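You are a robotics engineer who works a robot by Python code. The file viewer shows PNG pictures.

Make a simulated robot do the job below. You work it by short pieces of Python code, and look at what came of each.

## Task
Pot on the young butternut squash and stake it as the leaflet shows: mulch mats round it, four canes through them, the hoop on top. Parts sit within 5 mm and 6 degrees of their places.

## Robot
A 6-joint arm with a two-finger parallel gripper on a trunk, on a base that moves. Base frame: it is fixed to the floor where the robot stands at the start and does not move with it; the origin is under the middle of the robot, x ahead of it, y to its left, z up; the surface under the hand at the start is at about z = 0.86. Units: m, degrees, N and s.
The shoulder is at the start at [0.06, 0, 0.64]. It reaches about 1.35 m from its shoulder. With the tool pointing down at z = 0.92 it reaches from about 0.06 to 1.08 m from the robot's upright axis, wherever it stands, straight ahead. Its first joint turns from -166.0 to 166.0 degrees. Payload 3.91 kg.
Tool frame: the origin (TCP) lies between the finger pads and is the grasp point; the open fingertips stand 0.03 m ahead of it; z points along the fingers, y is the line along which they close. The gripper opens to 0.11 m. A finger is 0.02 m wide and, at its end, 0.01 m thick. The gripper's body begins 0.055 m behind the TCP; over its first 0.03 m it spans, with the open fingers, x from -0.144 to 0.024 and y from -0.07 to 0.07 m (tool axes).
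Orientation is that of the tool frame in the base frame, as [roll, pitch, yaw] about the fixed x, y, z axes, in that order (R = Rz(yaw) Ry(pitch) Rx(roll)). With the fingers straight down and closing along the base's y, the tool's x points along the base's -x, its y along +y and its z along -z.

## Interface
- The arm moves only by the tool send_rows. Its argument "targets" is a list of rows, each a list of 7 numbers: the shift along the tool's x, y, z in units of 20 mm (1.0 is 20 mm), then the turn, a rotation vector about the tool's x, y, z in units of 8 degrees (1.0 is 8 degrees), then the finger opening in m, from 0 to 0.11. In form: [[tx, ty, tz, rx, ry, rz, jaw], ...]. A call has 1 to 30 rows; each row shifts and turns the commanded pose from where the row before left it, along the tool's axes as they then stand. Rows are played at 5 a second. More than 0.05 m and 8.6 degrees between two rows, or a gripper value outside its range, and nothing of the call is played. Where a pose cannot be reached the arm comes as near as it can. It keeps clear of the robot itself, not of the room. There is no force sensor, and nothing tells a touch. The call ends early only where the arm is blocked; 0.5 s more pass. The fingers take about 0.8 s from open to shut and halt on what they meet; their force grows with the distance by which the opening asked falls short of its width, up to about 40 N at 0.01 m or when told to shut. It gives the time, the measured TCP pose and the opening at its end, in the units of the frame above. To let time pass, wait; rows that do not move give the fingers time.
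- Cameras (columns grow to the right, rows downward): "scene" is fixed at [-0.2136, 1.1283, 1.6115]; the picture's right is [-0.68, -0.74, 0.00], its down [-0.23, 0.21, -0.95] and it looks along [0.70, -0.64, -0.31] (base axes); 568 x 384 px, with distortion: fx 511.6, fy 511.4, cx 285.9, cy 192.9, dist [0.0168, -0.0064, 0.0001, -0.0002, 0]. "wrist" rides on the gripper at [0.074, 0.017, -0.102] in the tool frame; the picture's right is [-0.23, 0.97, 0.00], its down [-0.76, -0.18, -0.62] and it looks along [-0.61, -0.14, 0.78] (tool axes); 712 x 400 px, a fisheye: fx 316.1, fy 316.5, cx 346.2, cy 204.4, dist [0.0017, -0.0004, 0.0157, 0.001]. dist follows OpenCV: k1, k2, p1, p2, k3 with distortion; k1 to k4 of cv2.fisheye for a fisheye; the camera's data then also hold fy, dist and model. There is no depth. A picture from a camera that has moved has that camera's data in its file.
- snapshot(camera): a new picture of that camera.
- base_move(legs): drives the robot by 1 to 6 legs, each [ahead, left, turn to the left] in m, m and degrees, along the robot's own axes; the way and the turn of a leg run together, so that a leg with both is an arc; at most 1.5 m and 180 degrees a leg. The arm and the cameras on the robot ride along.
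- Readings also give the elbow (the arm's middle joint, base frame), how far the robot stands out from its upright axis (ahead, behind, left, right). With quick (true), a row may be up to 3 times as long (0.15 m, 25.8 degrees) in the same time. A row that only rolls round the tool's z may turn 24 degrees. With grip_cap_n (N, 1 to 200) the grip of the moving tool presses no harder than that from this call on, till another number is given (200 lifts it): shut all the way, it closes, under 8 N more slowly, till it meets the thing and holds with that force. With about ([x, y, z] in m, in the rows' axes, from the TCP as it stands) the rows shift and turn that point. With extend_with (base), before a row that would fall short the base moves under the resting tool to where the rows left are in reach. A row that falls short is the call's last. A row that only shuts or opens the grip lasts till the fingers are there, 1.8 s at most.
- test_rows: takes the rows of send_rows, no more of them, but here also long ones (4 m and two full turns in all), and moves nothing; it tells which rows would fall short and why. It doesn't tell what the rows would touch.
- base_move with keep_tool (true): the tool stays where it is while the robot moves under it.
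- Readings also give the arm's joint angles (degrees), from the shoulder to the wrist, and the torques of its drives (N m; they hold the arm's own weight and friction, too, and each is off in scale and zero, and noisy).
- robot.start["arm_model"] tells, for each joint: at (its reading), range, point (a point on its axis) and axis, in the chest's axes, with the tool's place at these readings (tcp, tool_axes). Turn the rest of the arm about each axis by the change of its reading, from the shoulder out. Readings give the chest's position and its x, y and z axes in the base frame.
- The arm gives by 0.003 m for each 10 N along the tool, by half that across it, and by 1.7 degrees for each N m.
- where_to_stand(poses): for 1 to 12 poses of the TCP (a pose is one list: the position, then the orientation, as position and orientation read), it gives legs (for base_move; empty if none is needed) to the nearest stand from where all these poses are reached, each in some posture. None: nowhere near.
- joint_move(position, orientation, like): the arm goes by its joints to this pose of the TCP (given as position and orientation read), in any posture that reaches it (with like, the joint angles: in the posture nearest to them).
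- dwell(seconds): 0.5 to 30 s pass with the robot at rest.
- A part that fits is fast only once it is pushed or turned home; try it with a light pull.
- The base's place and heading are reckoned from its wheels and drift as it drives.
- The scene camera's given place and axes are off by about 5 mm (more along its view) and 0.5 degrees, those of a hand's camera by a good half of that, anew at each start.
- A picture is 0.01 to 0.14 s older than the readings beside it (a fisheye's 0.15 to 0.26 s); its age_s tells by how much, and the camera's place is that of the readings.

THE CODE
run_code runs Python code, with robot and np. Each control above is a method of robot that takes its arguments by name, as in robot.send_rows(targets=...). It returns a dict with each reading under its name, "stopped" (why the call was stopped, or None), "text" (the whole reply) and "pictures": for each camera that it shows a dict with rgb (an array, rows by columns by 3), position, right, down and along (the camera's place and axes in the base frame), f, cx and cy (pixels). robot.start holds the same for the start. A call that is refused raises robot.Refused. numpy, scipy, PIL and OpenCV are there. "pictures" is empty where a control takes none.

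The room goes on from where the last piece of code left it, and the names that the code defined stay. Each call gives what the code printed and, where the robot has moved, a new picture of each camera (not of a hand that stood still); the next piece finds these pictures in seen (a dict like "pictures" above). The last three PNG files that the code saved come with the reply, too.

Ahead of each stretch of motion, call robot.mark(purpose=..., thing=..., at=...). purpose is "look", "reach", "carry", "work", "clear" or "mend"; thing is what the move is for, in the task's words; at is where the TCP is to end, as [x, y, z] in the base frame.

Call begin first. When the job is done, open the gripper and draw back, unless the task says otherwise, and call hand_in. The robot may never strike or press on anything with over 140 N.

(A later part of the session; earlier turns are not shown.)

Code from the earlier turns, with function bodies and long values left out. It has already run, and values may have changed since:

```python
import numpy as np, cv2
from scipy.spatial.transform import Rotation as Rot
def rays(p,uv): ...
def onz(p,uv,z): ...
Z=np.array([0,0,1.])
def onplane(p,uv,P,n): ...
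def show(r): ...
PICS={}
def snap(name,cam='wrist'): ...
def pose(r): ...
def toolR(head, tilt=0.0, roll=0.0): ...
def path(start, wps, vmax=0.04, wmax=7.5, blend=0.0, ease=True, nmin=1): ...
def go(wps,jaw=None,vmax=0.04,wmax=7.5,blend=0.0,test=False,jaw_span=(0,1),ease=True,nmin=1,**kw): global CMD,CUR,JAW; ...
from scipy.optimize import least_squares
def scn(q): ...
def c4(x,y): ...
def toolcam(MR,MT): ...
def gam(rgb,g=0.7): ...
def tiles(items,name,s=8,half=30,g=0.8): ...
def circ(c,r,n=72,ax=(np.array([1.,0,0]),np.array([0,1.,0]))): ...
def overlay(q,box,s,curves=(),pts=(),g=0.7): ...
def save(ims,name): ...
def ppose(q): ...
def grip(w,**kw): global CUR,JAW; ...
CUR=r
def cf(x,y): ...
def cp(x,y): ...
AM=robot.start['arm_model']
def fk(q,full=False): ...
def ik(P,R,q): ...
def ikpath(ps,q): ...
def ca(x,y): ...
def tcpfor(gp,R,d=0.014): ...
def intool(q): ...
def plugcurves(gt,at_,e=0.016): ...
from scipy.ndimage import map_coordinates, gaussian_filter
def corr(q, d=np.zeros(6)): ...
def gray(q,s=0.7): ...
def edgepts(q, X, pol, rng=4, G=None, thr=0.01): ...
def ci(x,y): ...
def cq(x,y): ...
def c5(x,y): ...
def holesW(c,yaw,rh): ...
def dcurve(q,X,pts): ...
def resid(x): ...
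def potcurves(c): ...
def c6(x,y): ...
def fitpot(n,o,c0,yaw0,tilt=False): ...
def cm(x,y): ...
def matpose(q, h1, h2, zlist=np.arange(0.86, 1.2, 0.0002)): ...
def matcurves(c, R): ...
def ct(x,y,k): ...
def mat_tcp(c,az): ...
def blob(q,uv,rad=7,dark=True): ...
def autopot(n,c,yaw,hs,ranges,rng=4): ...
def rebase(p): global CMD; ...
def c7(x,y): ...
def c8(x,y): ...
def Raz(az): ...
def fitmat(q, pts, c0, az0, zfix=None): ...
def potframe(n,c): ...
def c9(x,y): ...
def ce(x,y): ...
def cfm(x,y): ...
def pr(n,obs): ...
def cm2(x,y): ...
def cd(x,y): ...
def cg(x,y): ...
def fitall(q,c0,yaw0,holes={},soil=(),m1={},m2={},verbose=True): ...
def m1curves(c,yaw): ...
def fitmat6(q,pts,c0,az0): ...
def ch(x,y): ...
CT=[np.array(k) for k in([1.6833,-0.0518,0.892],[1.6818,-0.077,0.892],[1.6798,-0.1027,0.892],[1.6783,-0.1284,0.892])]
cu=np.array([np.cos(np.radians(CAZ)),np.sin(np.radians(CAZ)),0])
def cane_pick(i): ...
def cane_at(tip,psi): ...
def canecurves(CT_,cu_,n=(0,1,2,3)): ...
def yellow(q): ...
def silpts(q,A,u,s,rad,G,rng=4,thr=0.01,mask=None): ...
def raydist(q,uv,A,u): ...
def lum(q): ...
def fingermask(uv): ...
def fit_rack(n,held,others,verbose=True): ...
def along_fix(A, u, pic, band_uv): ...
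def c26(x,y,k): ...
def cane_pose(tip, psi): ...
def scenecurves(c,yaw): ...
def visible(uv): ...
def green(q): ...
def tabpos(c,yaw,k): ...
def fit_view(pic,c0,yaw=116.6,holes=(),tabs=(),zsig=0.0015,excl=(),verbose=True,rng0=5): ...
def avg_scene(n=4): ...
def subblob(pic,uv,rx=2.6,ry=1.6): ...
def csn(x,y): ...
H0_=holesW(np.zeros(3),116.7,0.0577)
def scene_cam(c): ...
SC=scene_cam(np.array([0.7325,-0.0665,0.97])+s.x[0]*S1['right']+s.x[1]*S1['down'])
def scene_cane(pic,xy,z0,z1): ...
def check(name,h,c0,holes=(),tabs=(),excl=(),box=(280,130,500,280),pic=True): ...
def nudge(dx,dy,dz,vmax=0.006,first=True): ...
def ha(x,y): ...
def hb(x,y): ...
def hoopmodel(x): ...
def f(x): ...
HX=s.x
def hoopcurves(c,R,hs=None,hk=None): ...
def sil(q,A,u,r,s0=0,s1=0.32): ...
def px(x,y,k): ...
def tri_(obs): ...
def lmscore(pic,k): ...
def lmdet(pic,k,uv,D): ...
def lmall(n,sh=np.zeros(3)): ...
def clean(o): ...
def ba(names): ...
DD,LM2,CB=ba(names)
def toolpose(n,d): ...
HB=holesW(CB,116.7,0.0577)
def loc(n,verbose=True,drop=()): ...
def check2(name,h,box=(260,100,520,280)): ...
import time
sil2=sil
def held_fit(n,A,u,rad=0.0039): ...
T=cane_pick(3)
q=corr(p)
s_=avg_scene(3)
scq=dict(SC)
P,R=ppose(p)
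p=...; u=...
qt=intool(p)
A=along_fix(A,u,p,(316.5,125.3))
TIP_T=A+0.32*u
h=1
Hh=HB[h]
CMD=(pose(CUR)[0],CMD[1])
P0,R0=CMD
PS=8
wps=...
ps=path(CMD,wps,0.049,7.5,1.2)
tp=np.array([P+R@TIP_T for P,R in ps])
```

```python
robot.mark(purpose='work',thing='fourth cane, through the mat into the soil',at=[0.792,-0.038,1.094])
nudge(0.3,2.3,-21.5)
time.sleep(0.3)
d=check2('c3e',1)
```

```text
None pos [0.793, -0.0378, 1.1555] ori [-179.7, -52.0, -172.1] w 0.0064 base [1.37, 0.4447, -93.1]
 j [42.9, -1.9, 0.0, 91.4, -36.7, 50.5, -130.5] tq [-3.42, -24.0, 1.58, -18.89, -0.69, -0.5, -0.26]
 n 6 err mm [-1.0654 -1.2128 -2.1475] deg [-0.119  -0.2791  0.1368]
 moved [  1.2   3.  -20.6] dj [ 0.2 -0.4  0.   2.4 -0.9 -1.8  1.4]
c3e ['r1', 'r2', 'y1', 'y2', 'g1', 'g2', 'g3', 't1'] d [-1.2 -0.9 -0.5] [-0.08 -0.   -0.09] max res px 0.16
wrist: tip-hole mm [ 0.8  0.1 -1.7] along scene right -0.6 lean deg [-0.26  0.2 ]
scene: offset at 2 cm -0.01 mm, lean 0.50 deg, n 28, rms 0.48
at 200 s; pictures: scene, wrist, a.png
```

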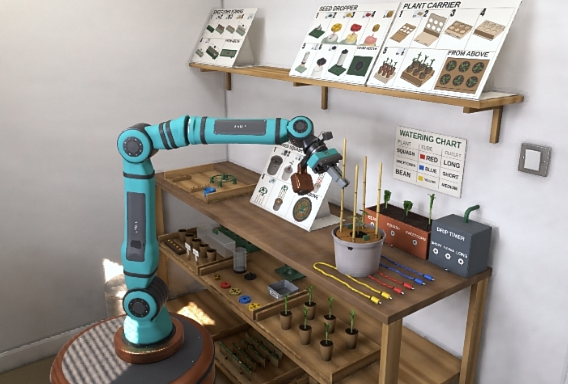

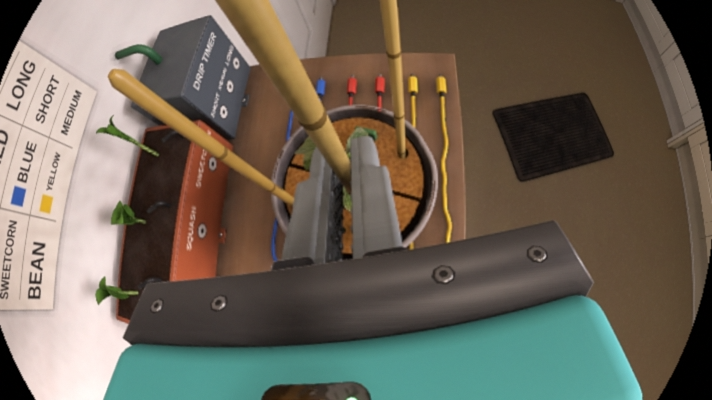

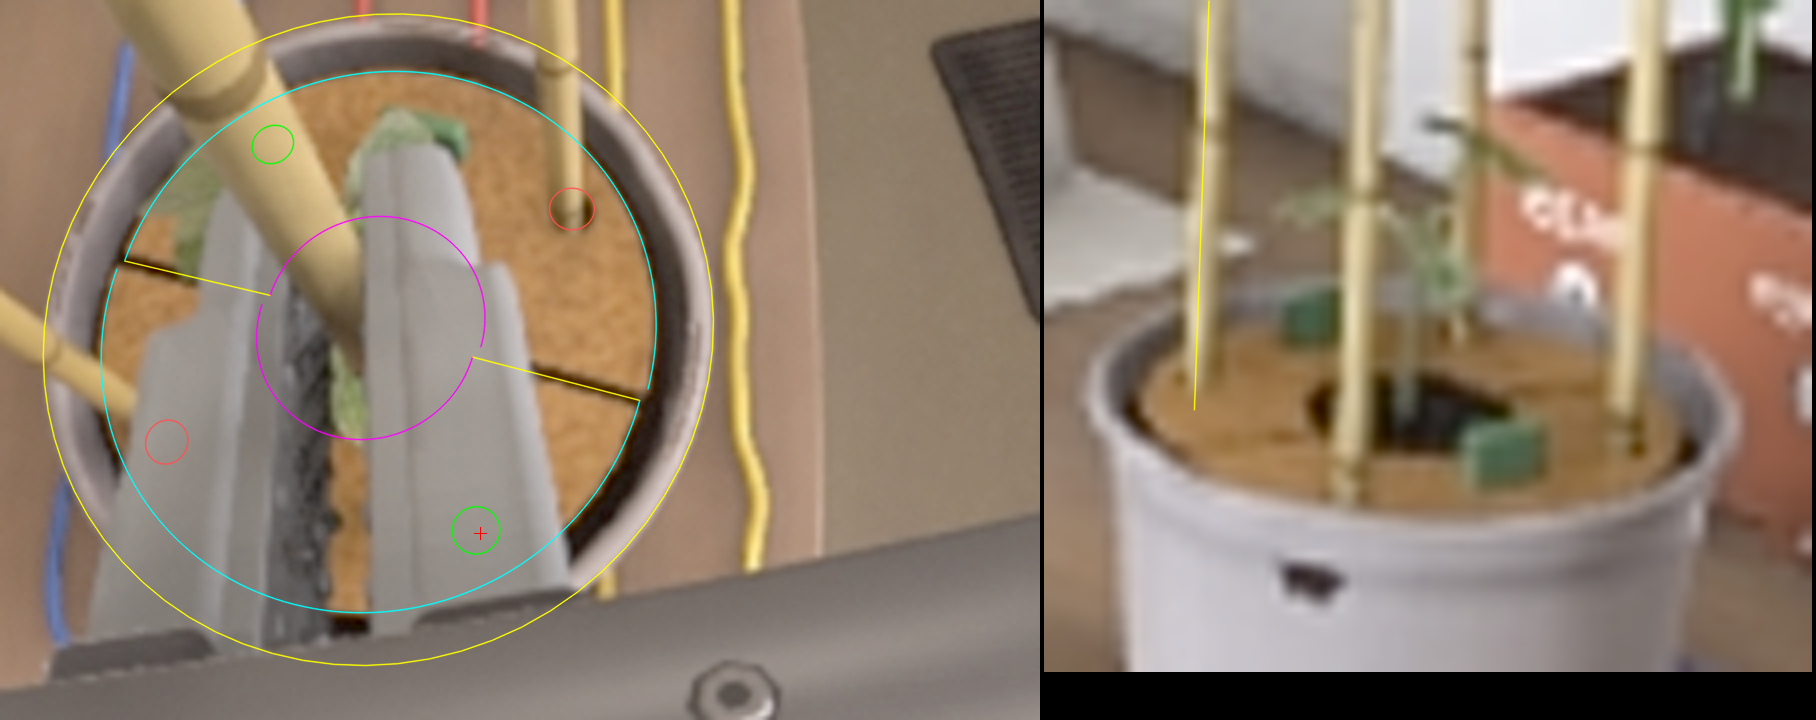

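```python
r=nudge(0.3,0,-7,first=False)
tq=r[[k for k in r if 'torque' in k][0]]
if tq[3]<-16.8:
    r=nudge(0.3,-0.2,-61,vmax=0.009,first=False)
time.sleep(0.3)
d=check2('c3f',1)
```

```text
None pos [0.7927, -0.0402, 1.1505] ori [-179.7, -52.0, -172.1] w 0.0064 base [1.37, 0.4447, -93.1]
 j [42.8, -1.9, 0.0, 92.1, -37.1, 50.0, -129.9] tq [-2.85, -23.64, 2.45, -19.82, -0.66, -0.67, -0.26]
 n 3 err mm [-1.6654 -3.6128 -0.1475] deg [-0.119  -0.2791  0.1368]
 moved [-0.3 -2.4 -5. ] dj [-0.1  0.   0.   0.7 -0.4 -0.5  0.6]
None pos [0.7945, -0.0378, 1.0927] ori [-179.4, -52.7, -172.3] w 0.0064 base [1.37, 0.4447, -93.1]
 j [42.8, -2.3, 0.0, 98.8, -41.1, 44.7, -124.2] tq [-3.41, -14.93, 2.26, -11.8, -0.02, 1.0, -0.39]
 n 9 err mm [-0.1654 -1.0128  3.0525] deg [-0.3946  0.3899  0.1757]
 moved [  1.8   2.4 -57.8] dj [ 0.  -0.4  0.   6.7 -4.  -5.3  5.7]
c3f ['r2', 'y1', 'y2', 'g1', 'g2', 'g3', 't1'] d [-0.6 -1.  -1.6] [-0.02 -0.1  -0.07] max res px 0.17
wrist: tip-hole mm [  1.3   0.8 -67.8] along scene right -1.4 lean deg [0.19 0.32]
scene: offset at 2 cm -0.13 mm, lean -0.90 deg, n 21, rms 0.36
at 203 s; pictures: scene, wrist, a.png
```

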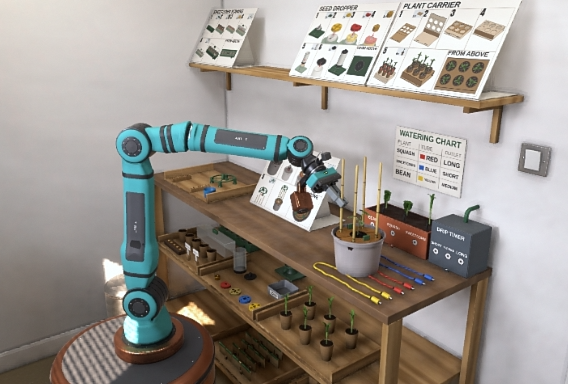

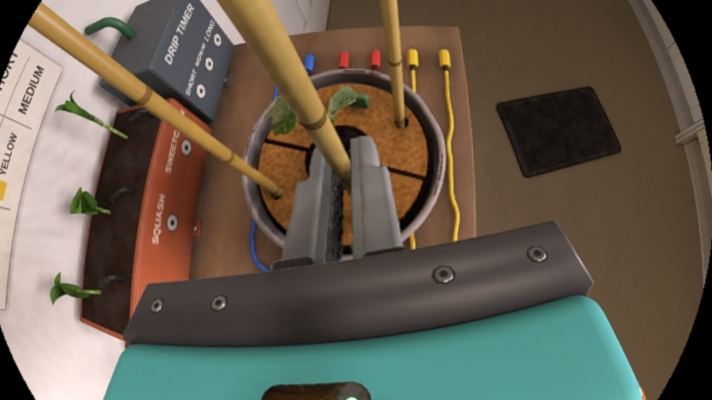

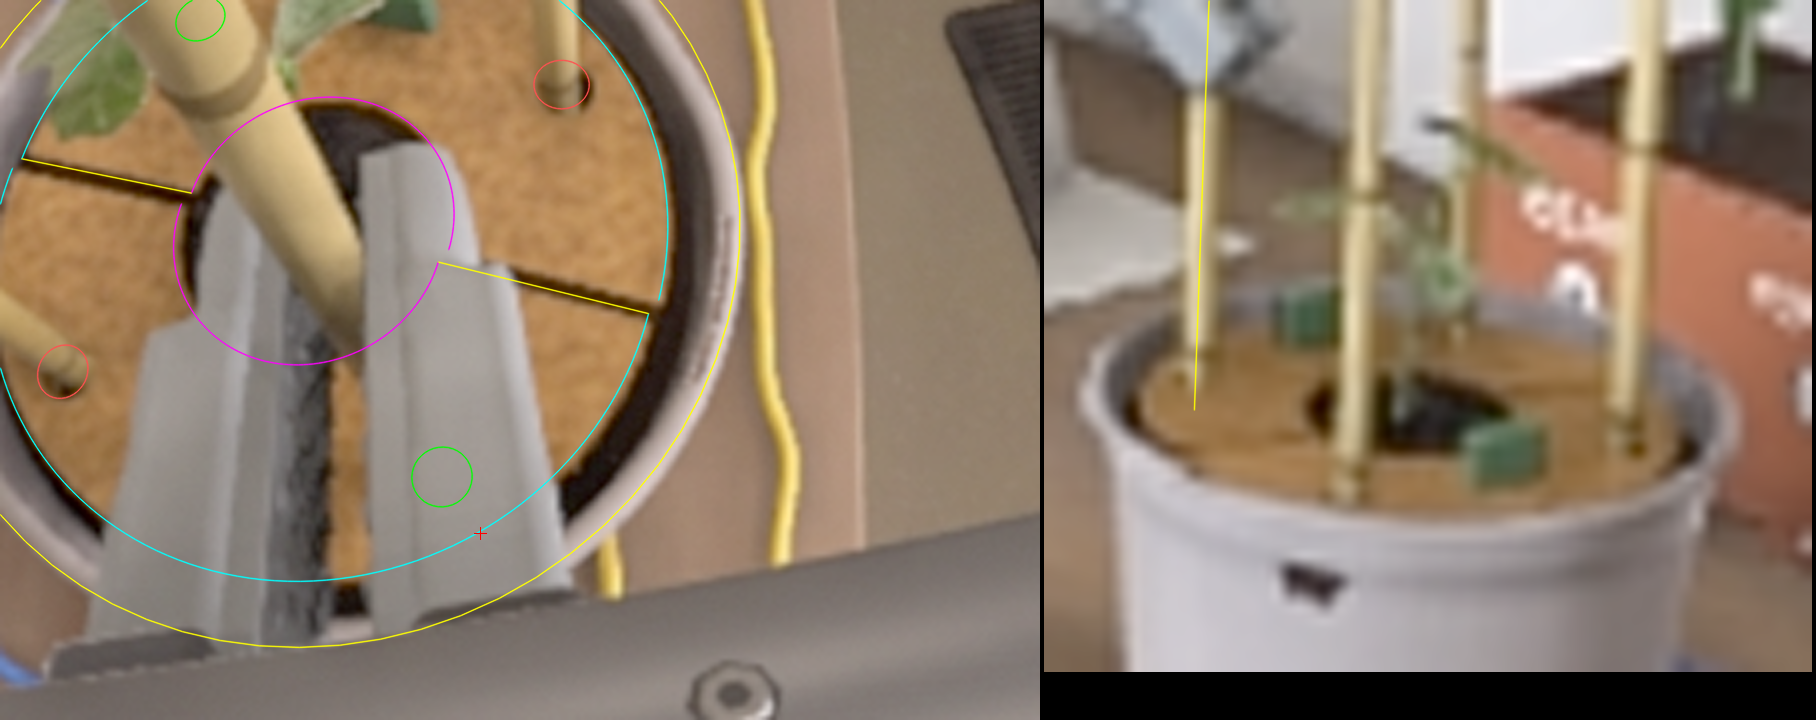

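```python
SW=dict(SC); SW['position']=np.array(SC['position'])+CB; print(SW['position'],H0_[0])
s_=PICS['c3f_s']; SW['rgb']=s_['rgb']
save([cv2.resize(s_['rgb'][40:210,370:560],None,fx=6,fy=6,interpolation=cv2.INTER_CUBIC),cv2.resize(PICS['c2d']['rgb'][20:380,0:150],None,fx=2.8,fy=2.8,interpolation=cv2.INTER_CUBIC)],'a.png')
q0=np.array(CUR['joint angles'])
for hd,tl in((-108.3,38),(-108.3,30),(-108.3,45),(-153.3,38)):
    for z in(1.24,1.29,1.32):
        q_,e=ik(np.array([0.73,-0.067,z]),toolR(hd,tl),[30,0,0,70,10,70,-10]); print(hd,tl,z,np.round(q_,1),round(e,4))
for hd,tl in((-4.1,38),(-4.1,30),(-4.1,45),(-49.1,38)):
    q_,e=ik(np.array([1.76,-0.243,0.92]),toolR(hd,tl),[-34.8,3,0,109,39.7,51,-75.7]); print(hd,tl,np.round(q_,1),round(e,4))
print([ (j['range']) for j in robot.start['arm_model']['joints']] if 'joints' in robot.start['arm_model'] else robot.start['arm_model'])
```

```text
[-0.2819  1.0913  1.6166] [-0.0259  0.0515  0.    ]
-108.3 38 1.24 [ 78.5  18.5   0.   68.  344.1  26.3 215.9] 0.0
-108.3 38 1.29 [  78.5   62.9    0.   -28.6 -371.    73.1 -480.1] 0.0
-108.3 38 1.32 [  78.5   58.7    0.   -21.8 -371.8   70.9 -481.6] 0.0
-108.3 30 1.24 [  77.2   21.3    0.    62.4 -381.9   34.5 -501. ] 0.0
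-108.3 30 1.29 [  77.2   59.8    0.   -21.7 -376.5   77.1 -483.6] 0.0
-108.3 30 1.32 [  77.2   27.5    0.    43.6 -381.8   46.3 -496.9] 0.0
-108.3 45 1.24 [ 79.6  71.4   0.  -42.5 354.   71.2 244.3] 0.0
-108.3 45 1.29 [ 79.6  65.5   0.  -34.1 353.1  69.  242.6] 0.0
-108.3 45 1.32 [  79.6   61.7    0.   -28.1 -367.6   67.3 -478.7] 0.0
-153.3 38 1.24 [ 70.6  15.5   0.   71.9 311.9  16.5 268.7] 0.0
-153.3 38 1.29 [  70.5   63.9    0.   -33.  -408.8   72.6 -458.2] 0.0
-153.3 38 1.32 [  70.5   59.9    0.   -26.8 -408.6   70.4 -457.8] 0.0
-4.1 38 [  -5.7   15.8    0.   105.5   -1.3    7.5 -182.6] 0.0
-4.1 30 [  -7.5   16.5    0.   102.9  -11.2    9.9 -175.1] 0.0
-4.1 45 [  -4.3   15.4    0.   107.7    7.9    6.3 -189.7] 0.0
-49.1 38 [ -12.6   10.4    0.   112.1  -29.   -18.  -120.9] 0.0
{'at': [22.07, -8.67, 0.0, 93.01, 0.1, 95.52, -22.07], 'range': [[-164.0, 164.0], [-84.0, 118.0], [0.0, 0.0], [2.0, 147.0], [-164.0, 164.0], [-115.0, 115.0], [-172.0, 172.0]], 'point': [[-0.0011, 0.0002, -0.1493], [-0.0014, 0.0003, 0.0007], [-0.0266, 0.0105, 0.1764], [-0.0431, 0.017, 0.5936], [0.114, -0.0467, 0.6572], [0.457, -0.1858, 0.6948], [0.4574, -0.1858, 0.6248]], 'axis': [[0.0022, -0.0005, -1.0], [0.3757, 0.9267, 0.0004], [0.0, 0.0, 0.0], [0.3757, 0.9267, 0.0004], [0.922, -0.3738, 0.1009], [0.3756, 0.9268, 0.0021], [0.0052, 0.0001, -1.0]], 'slides': [False, False, False, False, False, False, False], 'tcp': [0.4581, -0.1858, 0.4898], 'tool_axes': [[-1.0, -0.0002, -0.0052], [-0.0002, 1.0, 0.0001], [0.0052, 0.0001, -1.0]]}
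at 203 s; pictures: a.png
```

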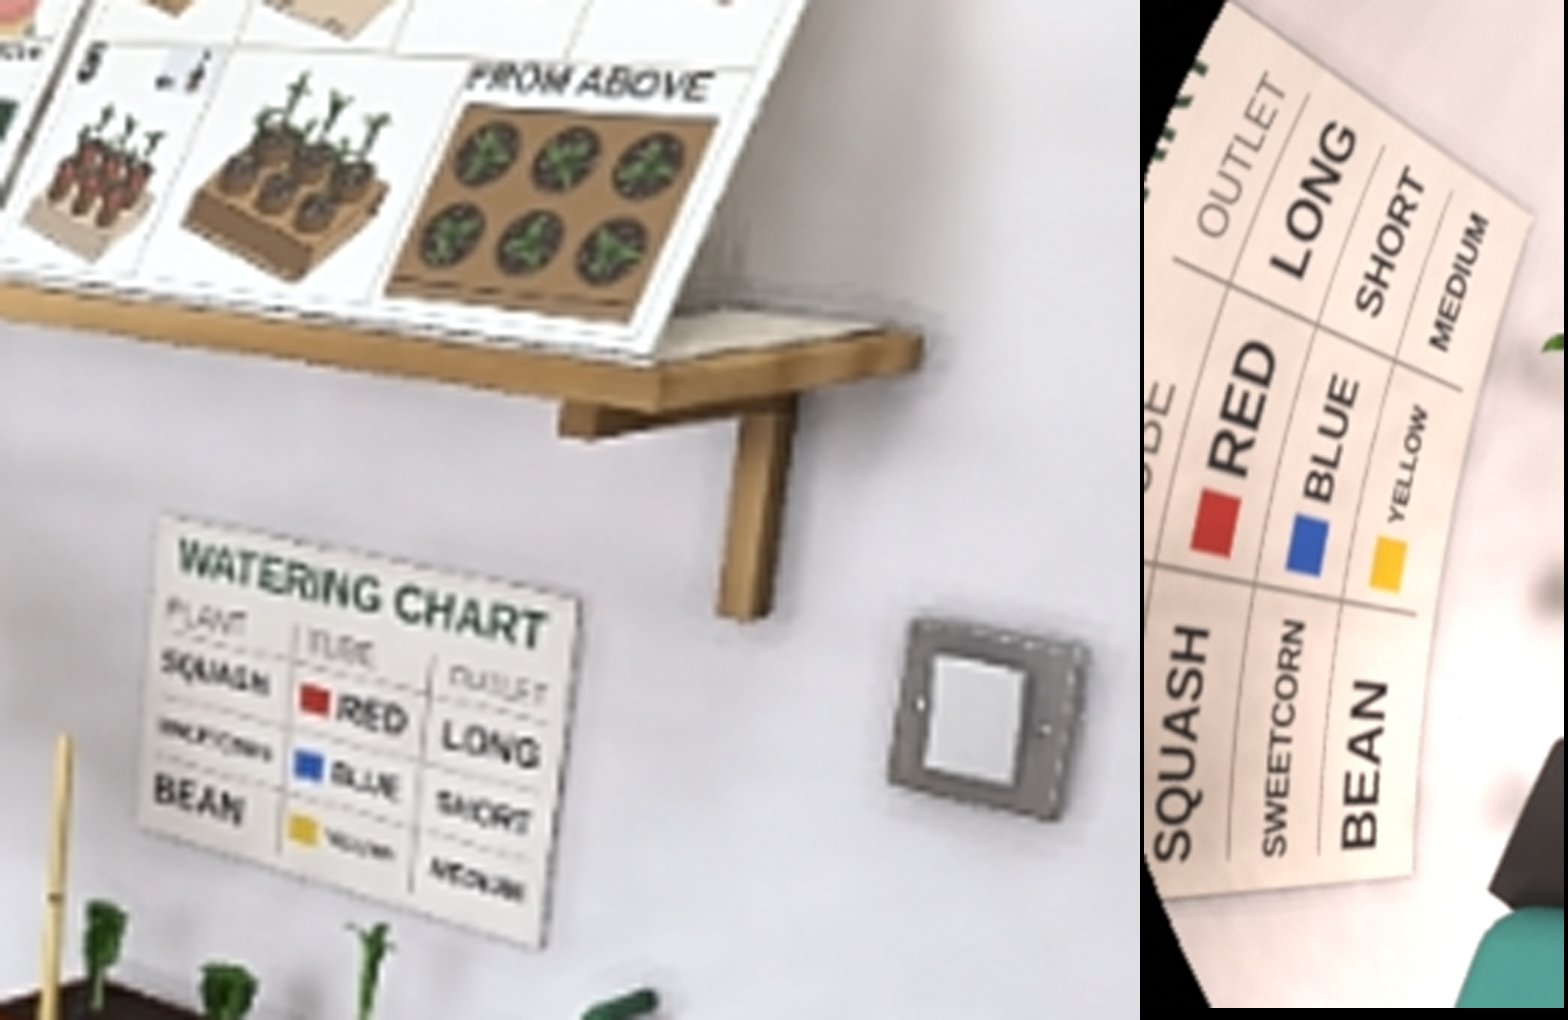

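```python
q0=np.array(AM['at'],float)
print(fk(CUR['joint angles'])[0],pose(CUR)[0])
for hd,tl in((-108.3,38),(-108.3,30),(-108.3,45),(-153.3,38)):
    for z in(1.24,1.29,1.32):
        q_,e=ik(np.array([0.73,-0.067,z]),toolR(hd,tl),[50,10,0,60,-10,70,-10]); print(hd,tl,z,np.round(q_,1),round(e,4))
for hd,tl in((-4.1,38),(-4.1,30),(-4.1,45),(-49.1,38)):
    q_,e=ik(np.array([1.76,-0.243,0.92]),toolR(hd,tl),[-34.8,3,0,109,39.7,51,-75.7]); print(hd,tl,np.round(q_,1),round(e,4))
def tri2(obs):
    M=np.zeros((3,3));b=np.zeros(3)
    for q,uv in obs:
        d=rays(q,[uv])[0]; Pm=np.eye(3)-np.outer(d,d); M+=Pm; b+=Pm@np.array(q['position'])
    return np.linalg.solve(M,b)
qw=corr(PICS['c2d'],DD['c2d']); sp=lambda x,y:(370+(x+.5)/6-.5,40+(y+.5)/6-.5); wp=lambda x,y:((x-1144+.5)/2.8-.5,20+(y+.5)/2.8-.5)
W=[tri2([(SW,sp(*a)),(qw,wp(*b))]) for a,b in(((315,700),(1215,524)),((308,766),(1308,545)),((302,830),(1388,565)),((545,948),(1533,212)),((137,828),(1413,875)))]
print(np.round(W,3))
nw=np.array([np.sin(np.radians(3.8)),np.cos(np.radians(3.8)),0]); w0=np.mean(W,0)-0.004*nw
for uv in (sp(920,335),sp(920,368)):
    B=onplane(SW,[uv],w0,nw)[0]; print('back',B)
    print('front',onz(SW,[sp(660,372) if uv[1]<100 else sp(657,408),(189,63.5)],B[2]))
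```

```text
[ 0.7956 -0.0359  1.0929] [ 0.7945 -0.0378  1.0927]
-108.3 38 1.24 [ 57.8  12.1   0.   62.2  25.3  77.1 -42. ] 0.0
-108.3 38 1.29 [ 57.8  14.7   0.   53.   24.8  83.1 -39.1] 0.0
-108.3 38 1.32 [ 57.8  16.9   0.   46.2  24.7  87.2 -37.2] 0.0
-108.3 30 1.24 [ 56.4  14.9   0.   56.6  19.3  85.3 -38.9] 0.0
-108.3 30 1.29 [ 56.4  18.2   0.   46.1  19.3  92.2 -36.5] 0.0
-108.3 30 1.32 [ 56.4  21.1   0.   37.8  19.4  97.2 -34.7] 0.0
-108.3 45 1.24 [ 58.8   9.9   0.   66.9  31.3  70.3 -45.6] 0.0
-108.3 45 1.29 [ 58.8  12.1   0.   58.4  30.3  75.7 -42.2] 0.0
-108.3 45 1.32 [ 58.8  13.9   0.   52.5  29.8  79.3 -40.1] 0.0
-153.3 38 1.24 [49.8  9.1  0.  66.1 -6.9 67.4 10.8] 0.0
-153.3 38 1.29 [49.8 11.5  0.  57.4 -6.6 73.7 10. ] 0.0
-153.3 38 1.32 [49.8 13.4  0.  51.2 -6.5 77.9  9.5] 0.0
-4.1 38 [-26.4   9.4   0.   99.7  39.9  58.3 -80.4] 0.0
-4.1 30 [-28.2  10.1   0.   97.1  30.   60.7 -73. ] 0.0
-4.1 45 [-25.    9.    0.  102.   49.1  57.1 -87.5] 0.0
-49.1 38 [-33.3   4.    0.  106.3  12.2  32.8 -18.8] 0.0
[[ 0.762 -0.43   1.168]
 [ 0.762 -0.427  1.128]
 [ 0.762 -0.427  1.089]
 [ 0.59  -0.418  1.059]
 [ 0.891 -0.435  1.06 ]]
back [ 0.4228 -0.4095  1.4209]
front [[ 0.4379 -0.1993  1.4209]
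 [ 2.2016 -0.3344  1.4209]]
back [ 0.4204 -0.4093  1.4052]
front [[ 0.4361 -0.1972  1.4052]
 [ 2.3998 -0.4482  1.4052]]
at 203 s; pictures: none, as the robot has not moved
```

```python
print(HX)
def isgreen(pic):
    a=pic['rgb'].astype(float); return (a[...,1]-a[...,0])/(a.sum(2)+20)
def surf(g):
    # sample circles (centre, normal, radius) that sweep the hoop, in its own frame (sockets on the axes)
    S=[]
    for k in range(4):
        e=Raz(90*k)@[1,0,0]
        for z in np.linspace(0,g['hf'],4): S.append((e*0.0577+Z*z,Z,g['rm']+(g['rs']-g['rm'])*z/g['hf']))
        for z in np.linspace(g['hf'],g['hs'],3): S.append((e*0.0577+Z*z,Z,g['rs']))
    for z in np.linspace(g['k0'],g['hk'],3): S.append((Z*z,Z,g['rk']))
    return S
def sdf(X,g):
    # distance of points (hoop frame) to the hoop
    r=np.hypot(X[...,0],X[...,1]); z=X[...,2]
    a=np.maximum(np.abs(X[...,0]),np.abs(X[...,1])); b=np.minimum(np.abs(X[...,0]),np.abs(X[...,1]))
    ring=np.hypot(r-0.0577,z-g['hr'])-g['rr']
    spoke=np.hypot(np.hypot(b,z-g['hp']),np.maximum(a-0.0577,0))-g['rp']
    knob=np.maximum(r-g['rk'],np.maximum(z-g['hk'],g['k0']-z))
    rs=np.hypot(a-0.0577,b); rad=g['rs']+(g['rm']-g['rs'])*np.clip(1-z/g['hf'],0,1)
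    sock=np.maximum(rs-rad,np.maximum(z-g['hs'],-z))
    return np.minimum(np.minimum(ring,spoke),np.minimum(knob,sock))
GH=dict(hr=0.025,rr=0.0025,hp=0.025,rp=0.002,rk=0.007,k0=0.022,hk=0.0442,rs=0.0072,rm=0.0105,hf=0.008,hs=0.0266)
from skimage import measure
```

```text
[  1.7669  -0.243    0.8697 130.9378   0.0266   0.0442   0.0024   0.001   -0.0015]
Traceback (most recent call last):
  File "code117", line 24, in <module>
    from skimage import measure
ModuleNotFoundError: No module named 'skimage'
at 203 s; pictures: none, as the robot has not moved
```

```python
def gcontour(pic,box=None,step=4,thr=None):
    F=gaussian_filter(isgreen(pic),0.7); S=4; Fu=cv2.resize(F,None,fx=S,fy=S,interpolation=cv2.INTER_CUBIC)
    # green share weighted by brightness gives a linear mix across the edge
    a=pic['rgb'].astype(float); L=cv2.resize(gaussian_filter(a[...,1]-0.95*a[...,0],0.6),None,fx=S,fy=S,interpolation=cv2.INTER_CUBIC)
    m=(Fu>0.03).astype(np.uint8); cs,_=cv2.findContours(m,cv2.RETR_LIST,cv2.CHAIN_APPROX_NONE); out=[]
    G=lum(pic); Lg=gaussian_filter(a[...,1]-0.95*a[...,0],0.6)
    for c in cs:
        if len(c)<80: continue
        c=(c[:,0,:]+.5)/S-.5; c=gaussian_filter(c,(4,0),mode='wrap'); t=np.roll(c,-3,0)-np.roll(c,3,0); t/=np.linalg.norm(t,axis=1)[:,None]+1e-9; n=np.c_[t[:,1],-t[:,0]]
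        for uv,nn in zip(c[::step*S],n[::step*S]):
            if box and not(box[0]<uv[0]<box[2] and box[1]<uv[1]<box[3]): continue
            if uv[1]<4 or uv[0]<4 or np.hypot(uv[0]-346,uv[1]-204)>345: continue
            s=np.arange(-3,3.01,0.25); v=map_coordinates(Lg,(uv+s[:,None]*nn)[:,::-1].T,order=1); g=np.abs(np.gradient(gaussian_filter(v,2))); k=np.argmax(g)
            if 0<k<len(s)-1: out.append(uv+s[k]*nn)
    return np.array(out)
def miss(q,uv,c,R,g):
    d=rays(q,uv)@R; o=(np.array(q['position'])-c)@R; D=np.linalg.norm(o); t=np.linspace(max(D-0.08,0.02),D+0.08,110)
    v=sdf(o+d[:,None,:]*t[None,:,None],g); k=np.argmin(v,1); t2=t[k][:,None]+np.linspace(-0.0016,0.0016,11)
    v=sdf(o+d[:,None,:]*t2[...,None],g); return v.min(1)/t[k]*316
hn=['c1c','c2a','c2c','c3a','c3c']; HC={n:gcontour(PICS[n],(0,0,260,262),5) for n in hn}; print([len(HC[n]) for n in hn])
keys=list(GH); c00=np.array([1.768,-0.243,0.8697])
def un(x): return dict(zip(keys,x[:len(keys)])),x[len(keys)],x[len(keys)+1:].reshape(-1,6)
def f(x):
    g,az,D=un(x); res=[]
    for n,d in zip(hn,D): res+=list(miss(corr(PICS[n],d),HC[n],c00,Raz(az*1000),g)/0.6)+list((d[:3]-D[:,:3].mean(0))/0.0012)+list(d[3:]/np.radians(0.2))
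    return np.array(res)
x=np.r_[[GH[k] for k in keys],0.1309,np.zeros(6*len(hn))]
t0=time.time()
for fs in(4,1):
    s=least_squares(f,x,x_scale=1e-3,diff_step=None,loss='soft_l1',f_scale=fs,max_nfev=12); x=s.x
g,az,D=un(x); print({k:round(v*1000,1) for k,v in g.items()},az*1000,np.median(np.abs(s.fun)),time.time()-t0); print(np.round(D[:,:3]*1000,1),np.round(np.degrees(D[:,3:]),2))
def hoop_overlay(q,c,R,g,box,s):
    x0,y0,x1,y1=box; im=overlay(q,box,s); yy,xx=np.mgrid[y0:y1,x0:x1]; m=miss(q,np.c_[xx.ravel(),yy.ravel()],c,R,g).reshape(yy.shape).astype(np.float32)
    mu=cv2.resize(m,None,fx=s,fy=s,interpolation=cv2.INTER_LINEAR); cs,_=cv2.findContours((mu<0).astype(np.uint8),cv2.RETR_LIST,cv2.CHAIN_APPROX_NONE); cv2.drawContours(im,cs,-1,(255,255,0),1); return im
save([hoop_overlay(corr(PICS['c3a'],D[3]),c00,Raz(az*1000),g,(0,0,250,190),3.5),hoop_overlay(corr(PICS['c3c'],D[4]),c00,Raz(az*1000),g,(0,50,250,260),3.5)],'a.png')
```

```text
[190, 237, 258, 276, 318]
{'hr': np.float64(25.5), 'rr': np.float64(2.7), 'hp': np.float64(25.0), 'rp': np.float64(2.4), 'rk': np.float64(7.6), 'k0': np.float64(19.9), 'hk': np.float64(45.0), 'rs': np.float64(7.6), 'rm': np.float64(11.1), 'hf': np.float64(9.1), 'hs': np.float64(27.1)} 131.18445100379793 0.22188255926413408 15.447005271911621
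[[-3.1 -0.5  0.3]
 [-3.8  0.   1.2]
 [-3.8  1.   0.2]
 [-2.2  1.   0.5]
 [-3.6  0.4  0.7]] [[ 0.1  -0.11 -0.02]
 [-0.02 -0.12 -0.05]
 [ 0.13 -0.07 -0.01]
 [-0.07 -0.34  0.02]
 [ 0.07 -0.2   0.05]]
at 203 s; pictures: a.png
```

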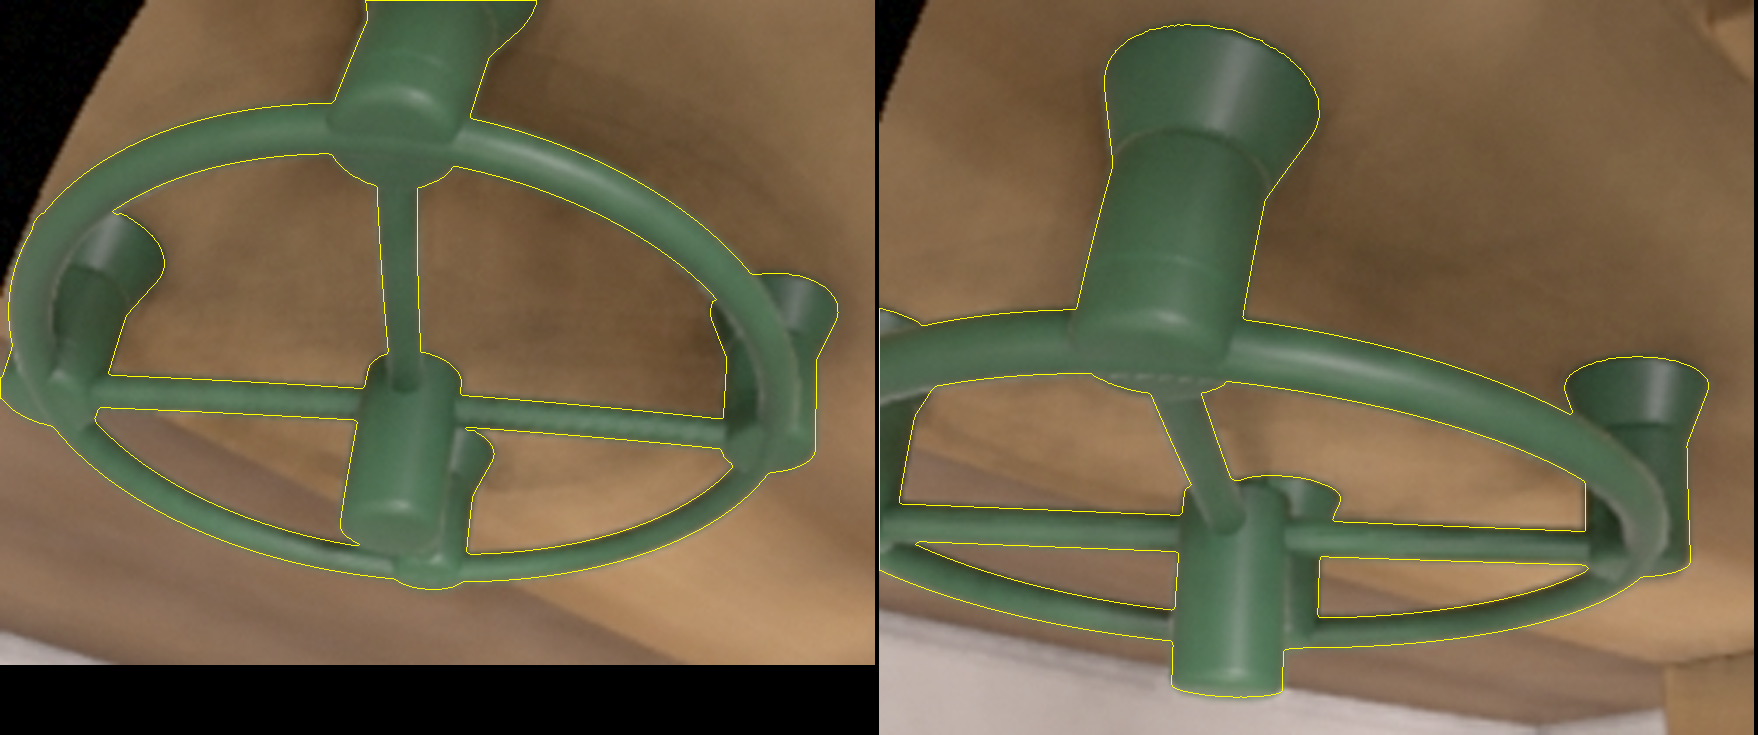

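```python
GH={k:float(v) for k,v in g.items()}; HAZ=az*1000; HOOP=c00-D[:,:3].mean(0)+[-0.001,0,0]; print(HOOP,HAZ)
def hoop_grasp(c,haz):
    R=toolR(haz-135,38); return c+Z*0.031-R@[0.005,0,0.03],R
TH=hoop_grasp(HOOP,HAZ); print(TH[0])
P,R=CMD
robot.mark(purpose='clear',thing='fourth cane',at=list(map(float,P-0.06*R[:,2])))
grip(0.036)
snap('c3g')
robot.mark(purpose='reach',thing='hoop',at=list(map(float,TH[0])))
wps=[(P-0.07*R[:,2],R),(np.array([0.98,-0.025,1.17]),toolR(5,-42)),(np.array([1.32,-0.06,1.19]),toolR(-1,-5)),(np.array([1.65,-0.17,1.08]),toolR(-4,33)),(TH[0]+[0,0,0.04],TH[1])]
go(wps,vmax=0.049,blend=1.2)
time.sleep(0.4)
p=snap('h0'); print(ppose(p)[0])
def fit_hoop(q,pic,c,R,box=(0,0,712,400),rsig=0.2,tsig=0.01,mask=None,verbose=True,zsig=None):
    uv=gcontour(pic,box,5)
    if mask is not None: uv=uv[[mask(k) for k in uv]]
    m=miss(q,uv,c,R,GH); uv=uv[np.abs(m)<22]
    def un(x): return c+x[:3],Rot.from_rotvec(R@x[3:]).as_matrix()@R
    def f(x): return np.r_[miss(q,uv,*un(x),GH)/0.6,x[:3]/tsig,x[3:5]/np.radians(rsig),x[5]/np.radians(3)]
    x=np.zeros(6)
    for fs in(6,2,0.7):
        s=least_squares(f,x,x_scale=[1e-3]*3+[0.01]*3,loss='soft_l1' if fs>1 else 'cauchy',f_scale=fs,max_nfev=15); x=s.x
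    if verbose: print('hoop shift mm',np.round(x[:3]*1000,1),'turn deg',np.round(np.degrees(x[3:]),2),'n',len(uv),'med px',np.round(np.median(np.abs(s.fun))*0.6,2))
    return un(x)
c,Rh=fit_hoop(corr(p),p,HOOP,Raz(HAZ),mask=fingermask); print(c)
s_=avg_scene(3); scq=dict(SC); scq['rgb']=s_['rgb']; PICS['four_s']=scq
save([hoop_overlay(corr(p),c,Rh,GH,(120,0,520,200),3),overlay(scq,(320,150,400,256),7,[np.array([H0_[h],H0_[h]+[0,0,0.2555]]) for h in range(4)],g=0.7)],'a.png')
```

```text
[ 1.7703 -0.2434  0.8691] 131.18445100379793
[ 1.7558 -0.2424  0.9268]
None pos [0.7935, -0.0371, 1.0868] ori [180.0, -52.1, -171.9] w 0.0355 base [1.37, 0.4447, -93.1]
 j [42.8, -2.1, 0.0, 98.9, -41.0, 44.8, -124.4] tq [-3.25, -22.74, 2.24, -19.74, -0.6, -0.37, -0.23]
None pos [1.7588, -0.2444, 0.9656] ori [-179.9, 38.2, 176.6] w 0.0355 base [1.37, 0.4447, -93.1]
 j [-26.1, 8.2, 0.0, 96.1, 38.6, 62.3, -78.0] tq [-2.49, -32.71, 2.06, -18.96, 0.49, 0.06, -0.33]
 n 24 err mm [ 2.9947 -1.9928 -1.2483] deg [-0.0911 -0.1947  0.3538]
[ 1.757  -0.2442  0.9672]
hoop shift mm [-1.9  0.2  0.4] turn deg [ 0.11 -0.06 -0.05] n 280 med px 0.15
[ 1.7684 -0.2432  0.8696]
at 210 s; pictures: scene, wrist, a.png
```

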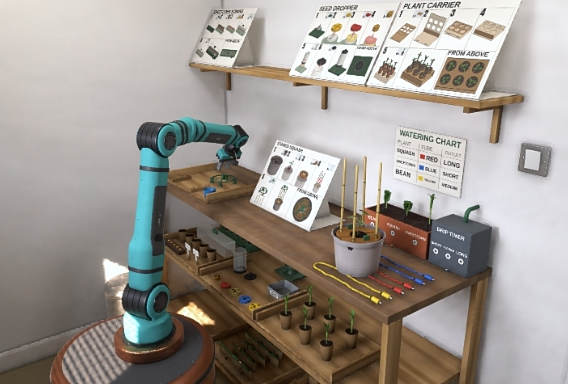

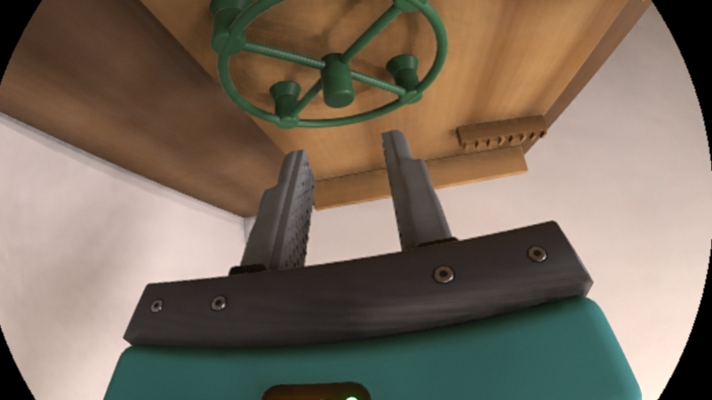

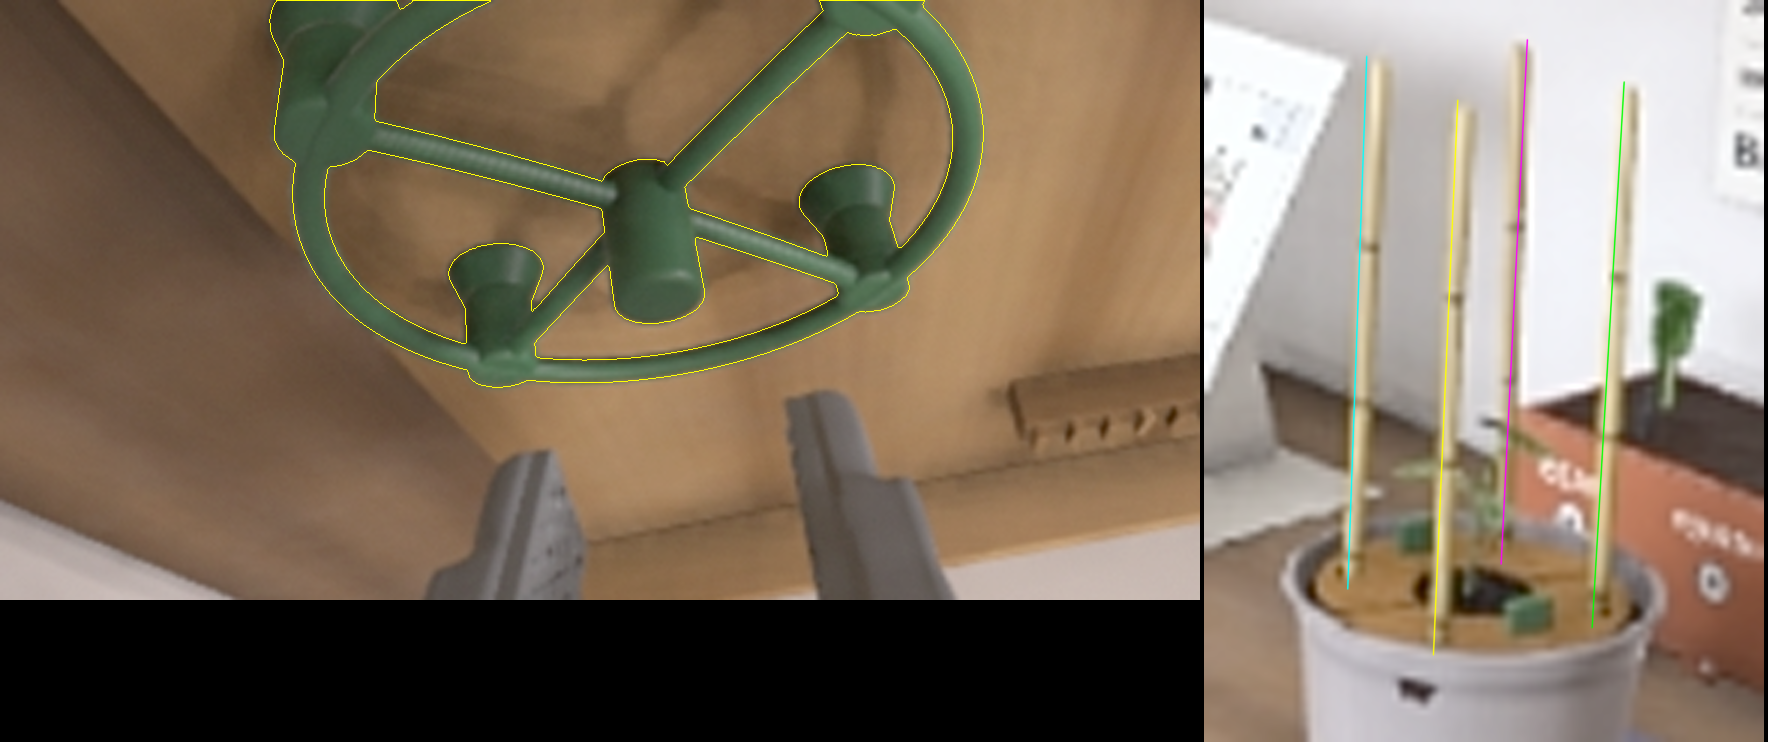

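```python
TH=hoop_grasp(c,HAZ); rebase(p)
go([(TH[0]+[0,0,0.001],TH[1])],vmax=0.014)
time.sleep(0.4)
p=snap('h1'); P,R=ppose(p); print(P)
c,Rh=fit_hoop(corr(p),p,c,Rh,mask=fingermask); 
def knobinfo(P,R,c,Rh):
    ct=R.T@(c-P); a=R.T@Rh[:,2]; s=(0.03-ct[2])/a[2]; print('knob axis crosses the tip edge at tool',np.round((ct+s*a)*1000,1),'hoop height %.1f'%(s*1000),'corner height %.1f'%((P+R@[0.01,0,0.03]-c)@Rh[:,2]*1000),'axis',np.round(a,4))
knobinfo(P,R,c,Rh)
save([hoop_overlay(corr(p),c,Rh,GH,(120,0,560,260),3.5)],'a.png')
```

```text
None pos [1.754, -0.2395, 0.9278] ori [-179.9, 38.1, 176.0] w 0.0355 base [1.37, 0.4447, -93.1]
 j [-26.0, 8.3, 0.0, 100.0, 39.9, 59.1, -80.5] tq [-3.49, -32.18, 1.65, -18.6, 0.41, 0.04, -0.27]
 n 5 err mm [ 0.1023  2.7159 -0.4783] deg [-0.0854 -0.0944 -0.2461]
[ 1.7546 -0.2394  0.929 ]
hoop shift mm [ 2.4  1.5 -5.3] turn deg [-0.03 -0.18  0.05] n 297 med px 0.16
knob axis crosses the tip edge at tool [ 2.7 -1.3 30. ] hoop height 39.4 corner height 34.9 axis [-0.6206 -0.     -0.7841]
at 211 s; pictures: scene, wrist, a.png
```

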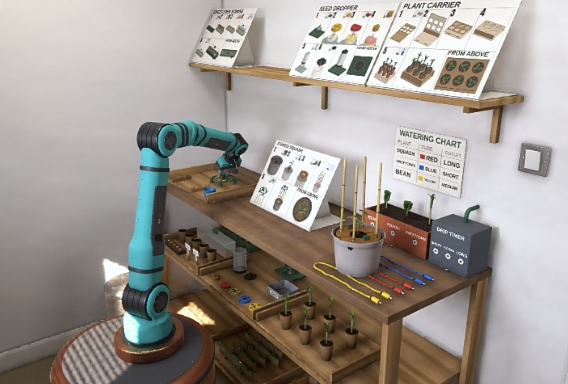

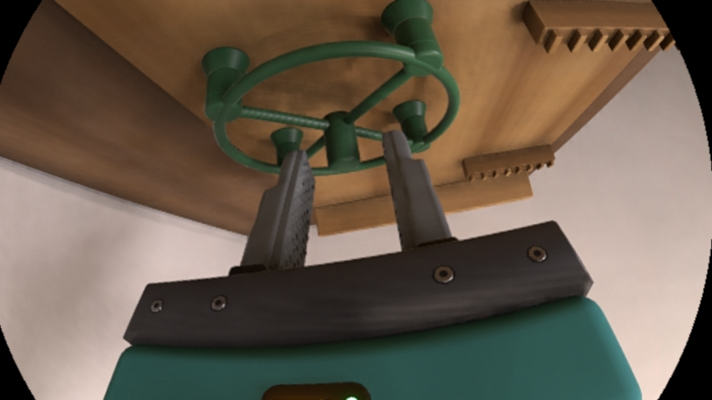

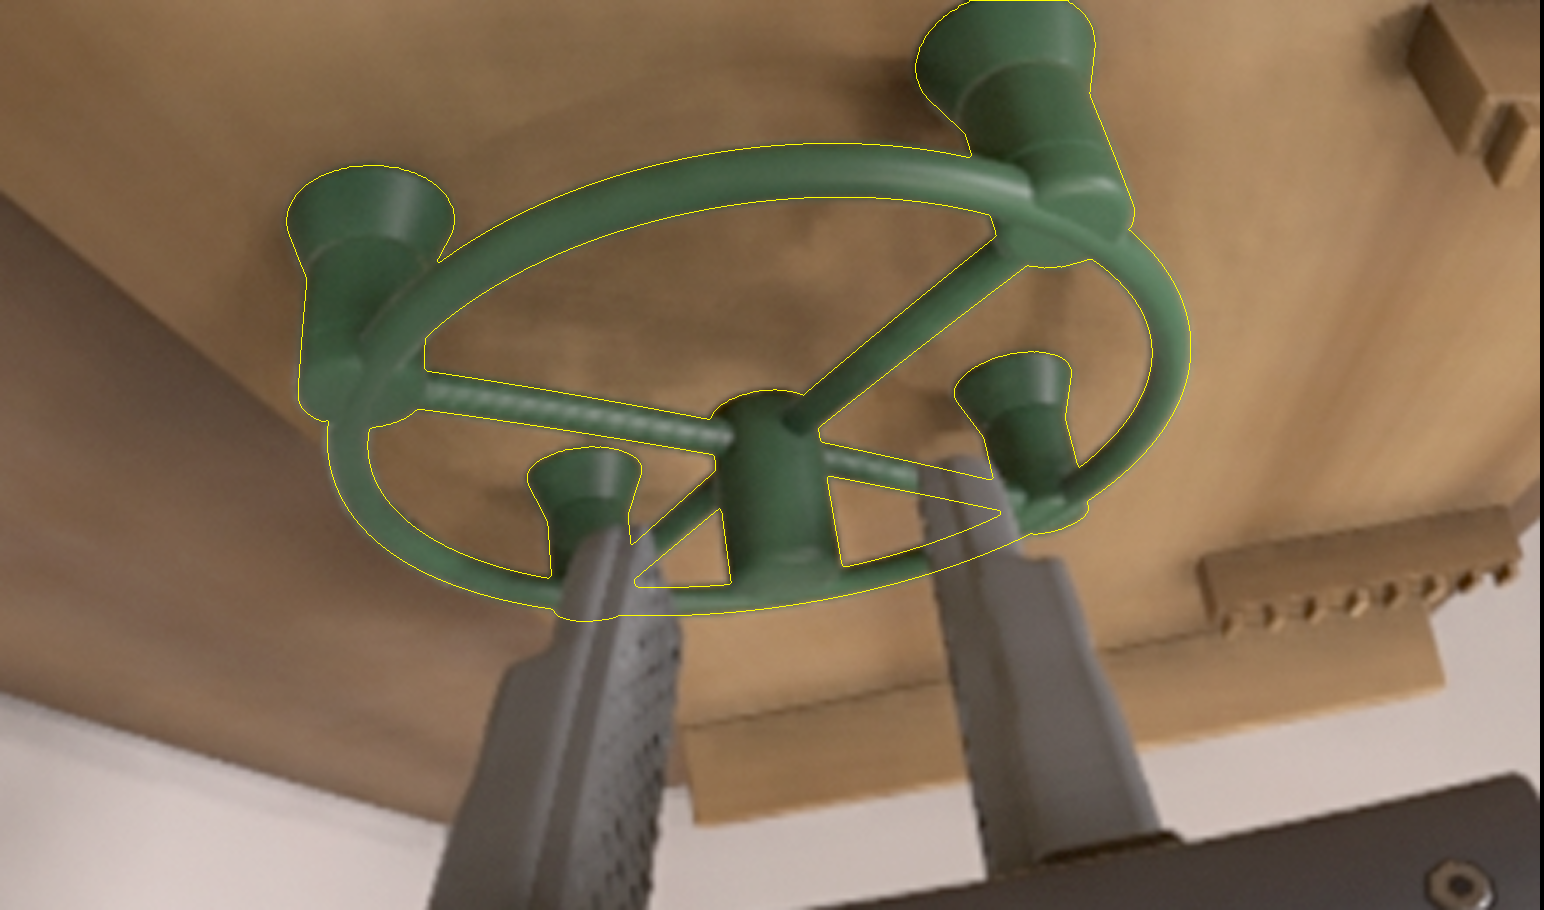

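```python
print({k:v for k,v in p.items() if k in('age_s',)})
p=snap('h1b'); P,R=ppose(p); print(P,p.get('age_s'))
c,Rh=fit_hoop(corr(p),p,c,Rh,mask=fingermask); knobinfo(P,R,c,Rh); print(c)
save([hoop_overlay(corr(p),c,Rh,GH,(120,0,560,260),3.5)],'a.png')
```

```text
{'age_s': 0.211}
[ 1.7546 -0.2394  0.929 ] 0.211
hoop shift mm [-0.  0.  0.] turn deg [-0.01 -0.02  0.03] n 297 med px 0.15
knob axis crosses the tip edge at tool [ 2.7 -1.3 30. ] hoop height 39.4 corner height 34.9 axis [-0.6207 -0.0004 -0.7841]
[ 1.7707 -0.2416  0.8643]
at 211 s; pictures: a.png
```

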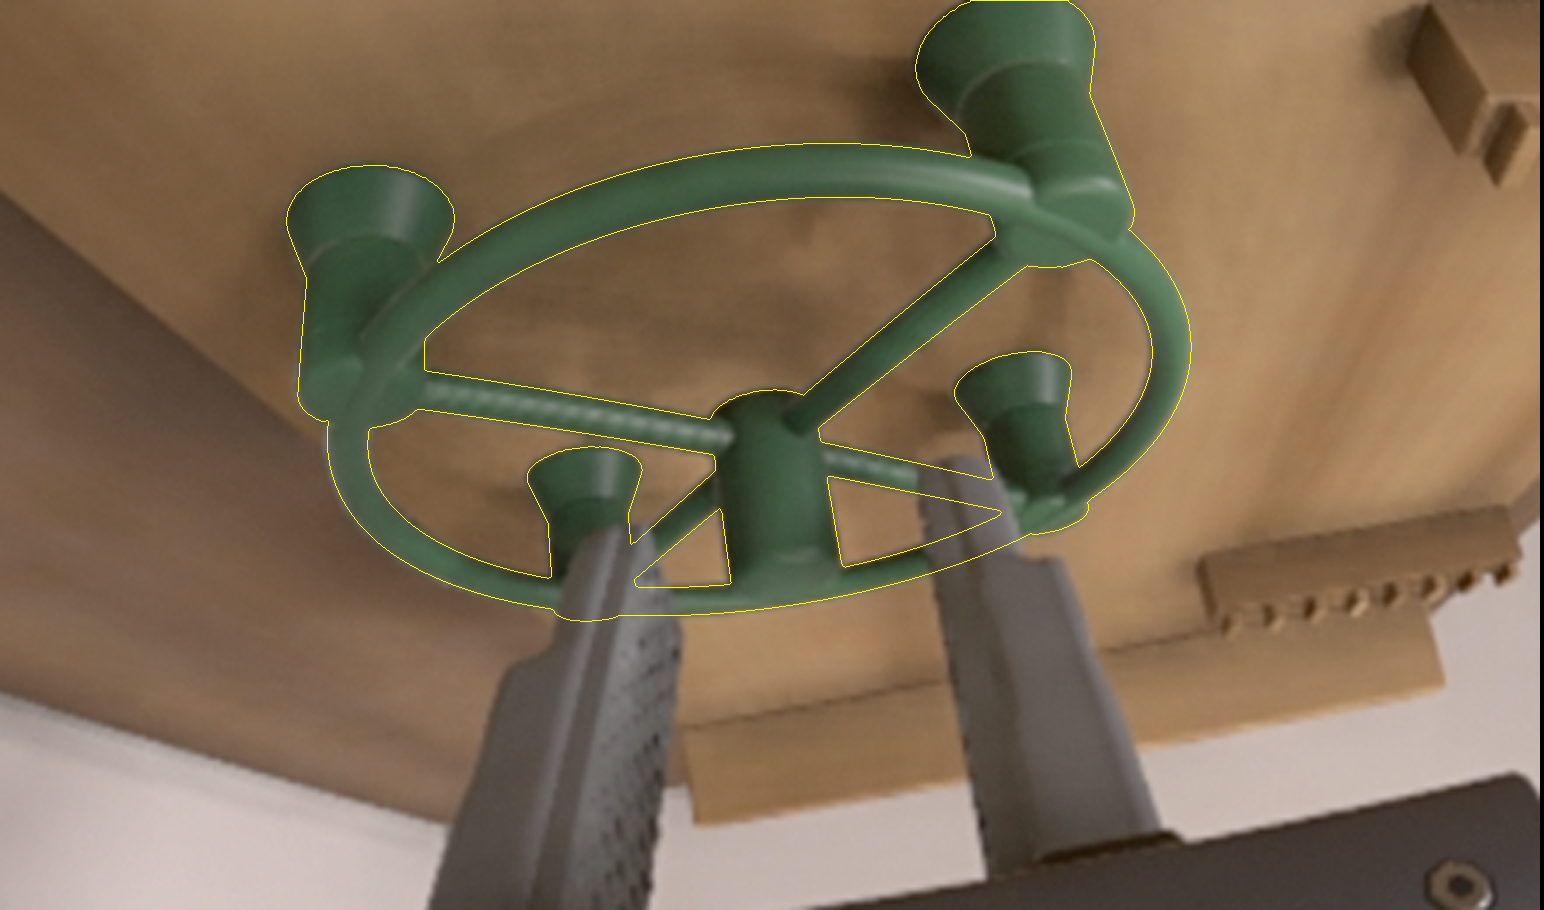

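```python
CUR=robot.dwell(seconds=0.5); show(CUR)
p=snap('h1c'); P,R=ppose(p); print(P,p.get('age_s'))
c,Rh=fit_hoop(corr(p),p,c,Rh,mask=fingermask); knobinfo(P,R,c,Rh); print(c)
save([hoop_overlay(corr(p),c,Rh,GH,(120,0,560,260),3.5)],'a.png')
```

```text
None pos [1.7539, -0.2395, 0.928] ori [-179.9, 38.1, 176.0] w 0.0355 base [1.37, 0.4447, -93.1]
 j [-26.0, 8.3, 0.0, 99.9, 39.9, 59.1, -80.4] tq [-2.69, -31.91, 2.38, -18.86, 0.36, 0.18, -0.18]
[ 1.7546 -0.2394  0.9294] 0.222
hoop shift mm [ 0.8 -1.5  4.3] turn deg [0.05 0.01 0.  ] n 296 med px 0.16
knob axis crosses the tip edge at tool [ 1.6 -2.6 30. ] hoop height 36.2 corner height 31.0 axis [-0.6207  0.0002 -0.7841]
[ 1.7715 -0.2431  0.8686]
at 212 s; pictures: scene, wrist, a.png
```

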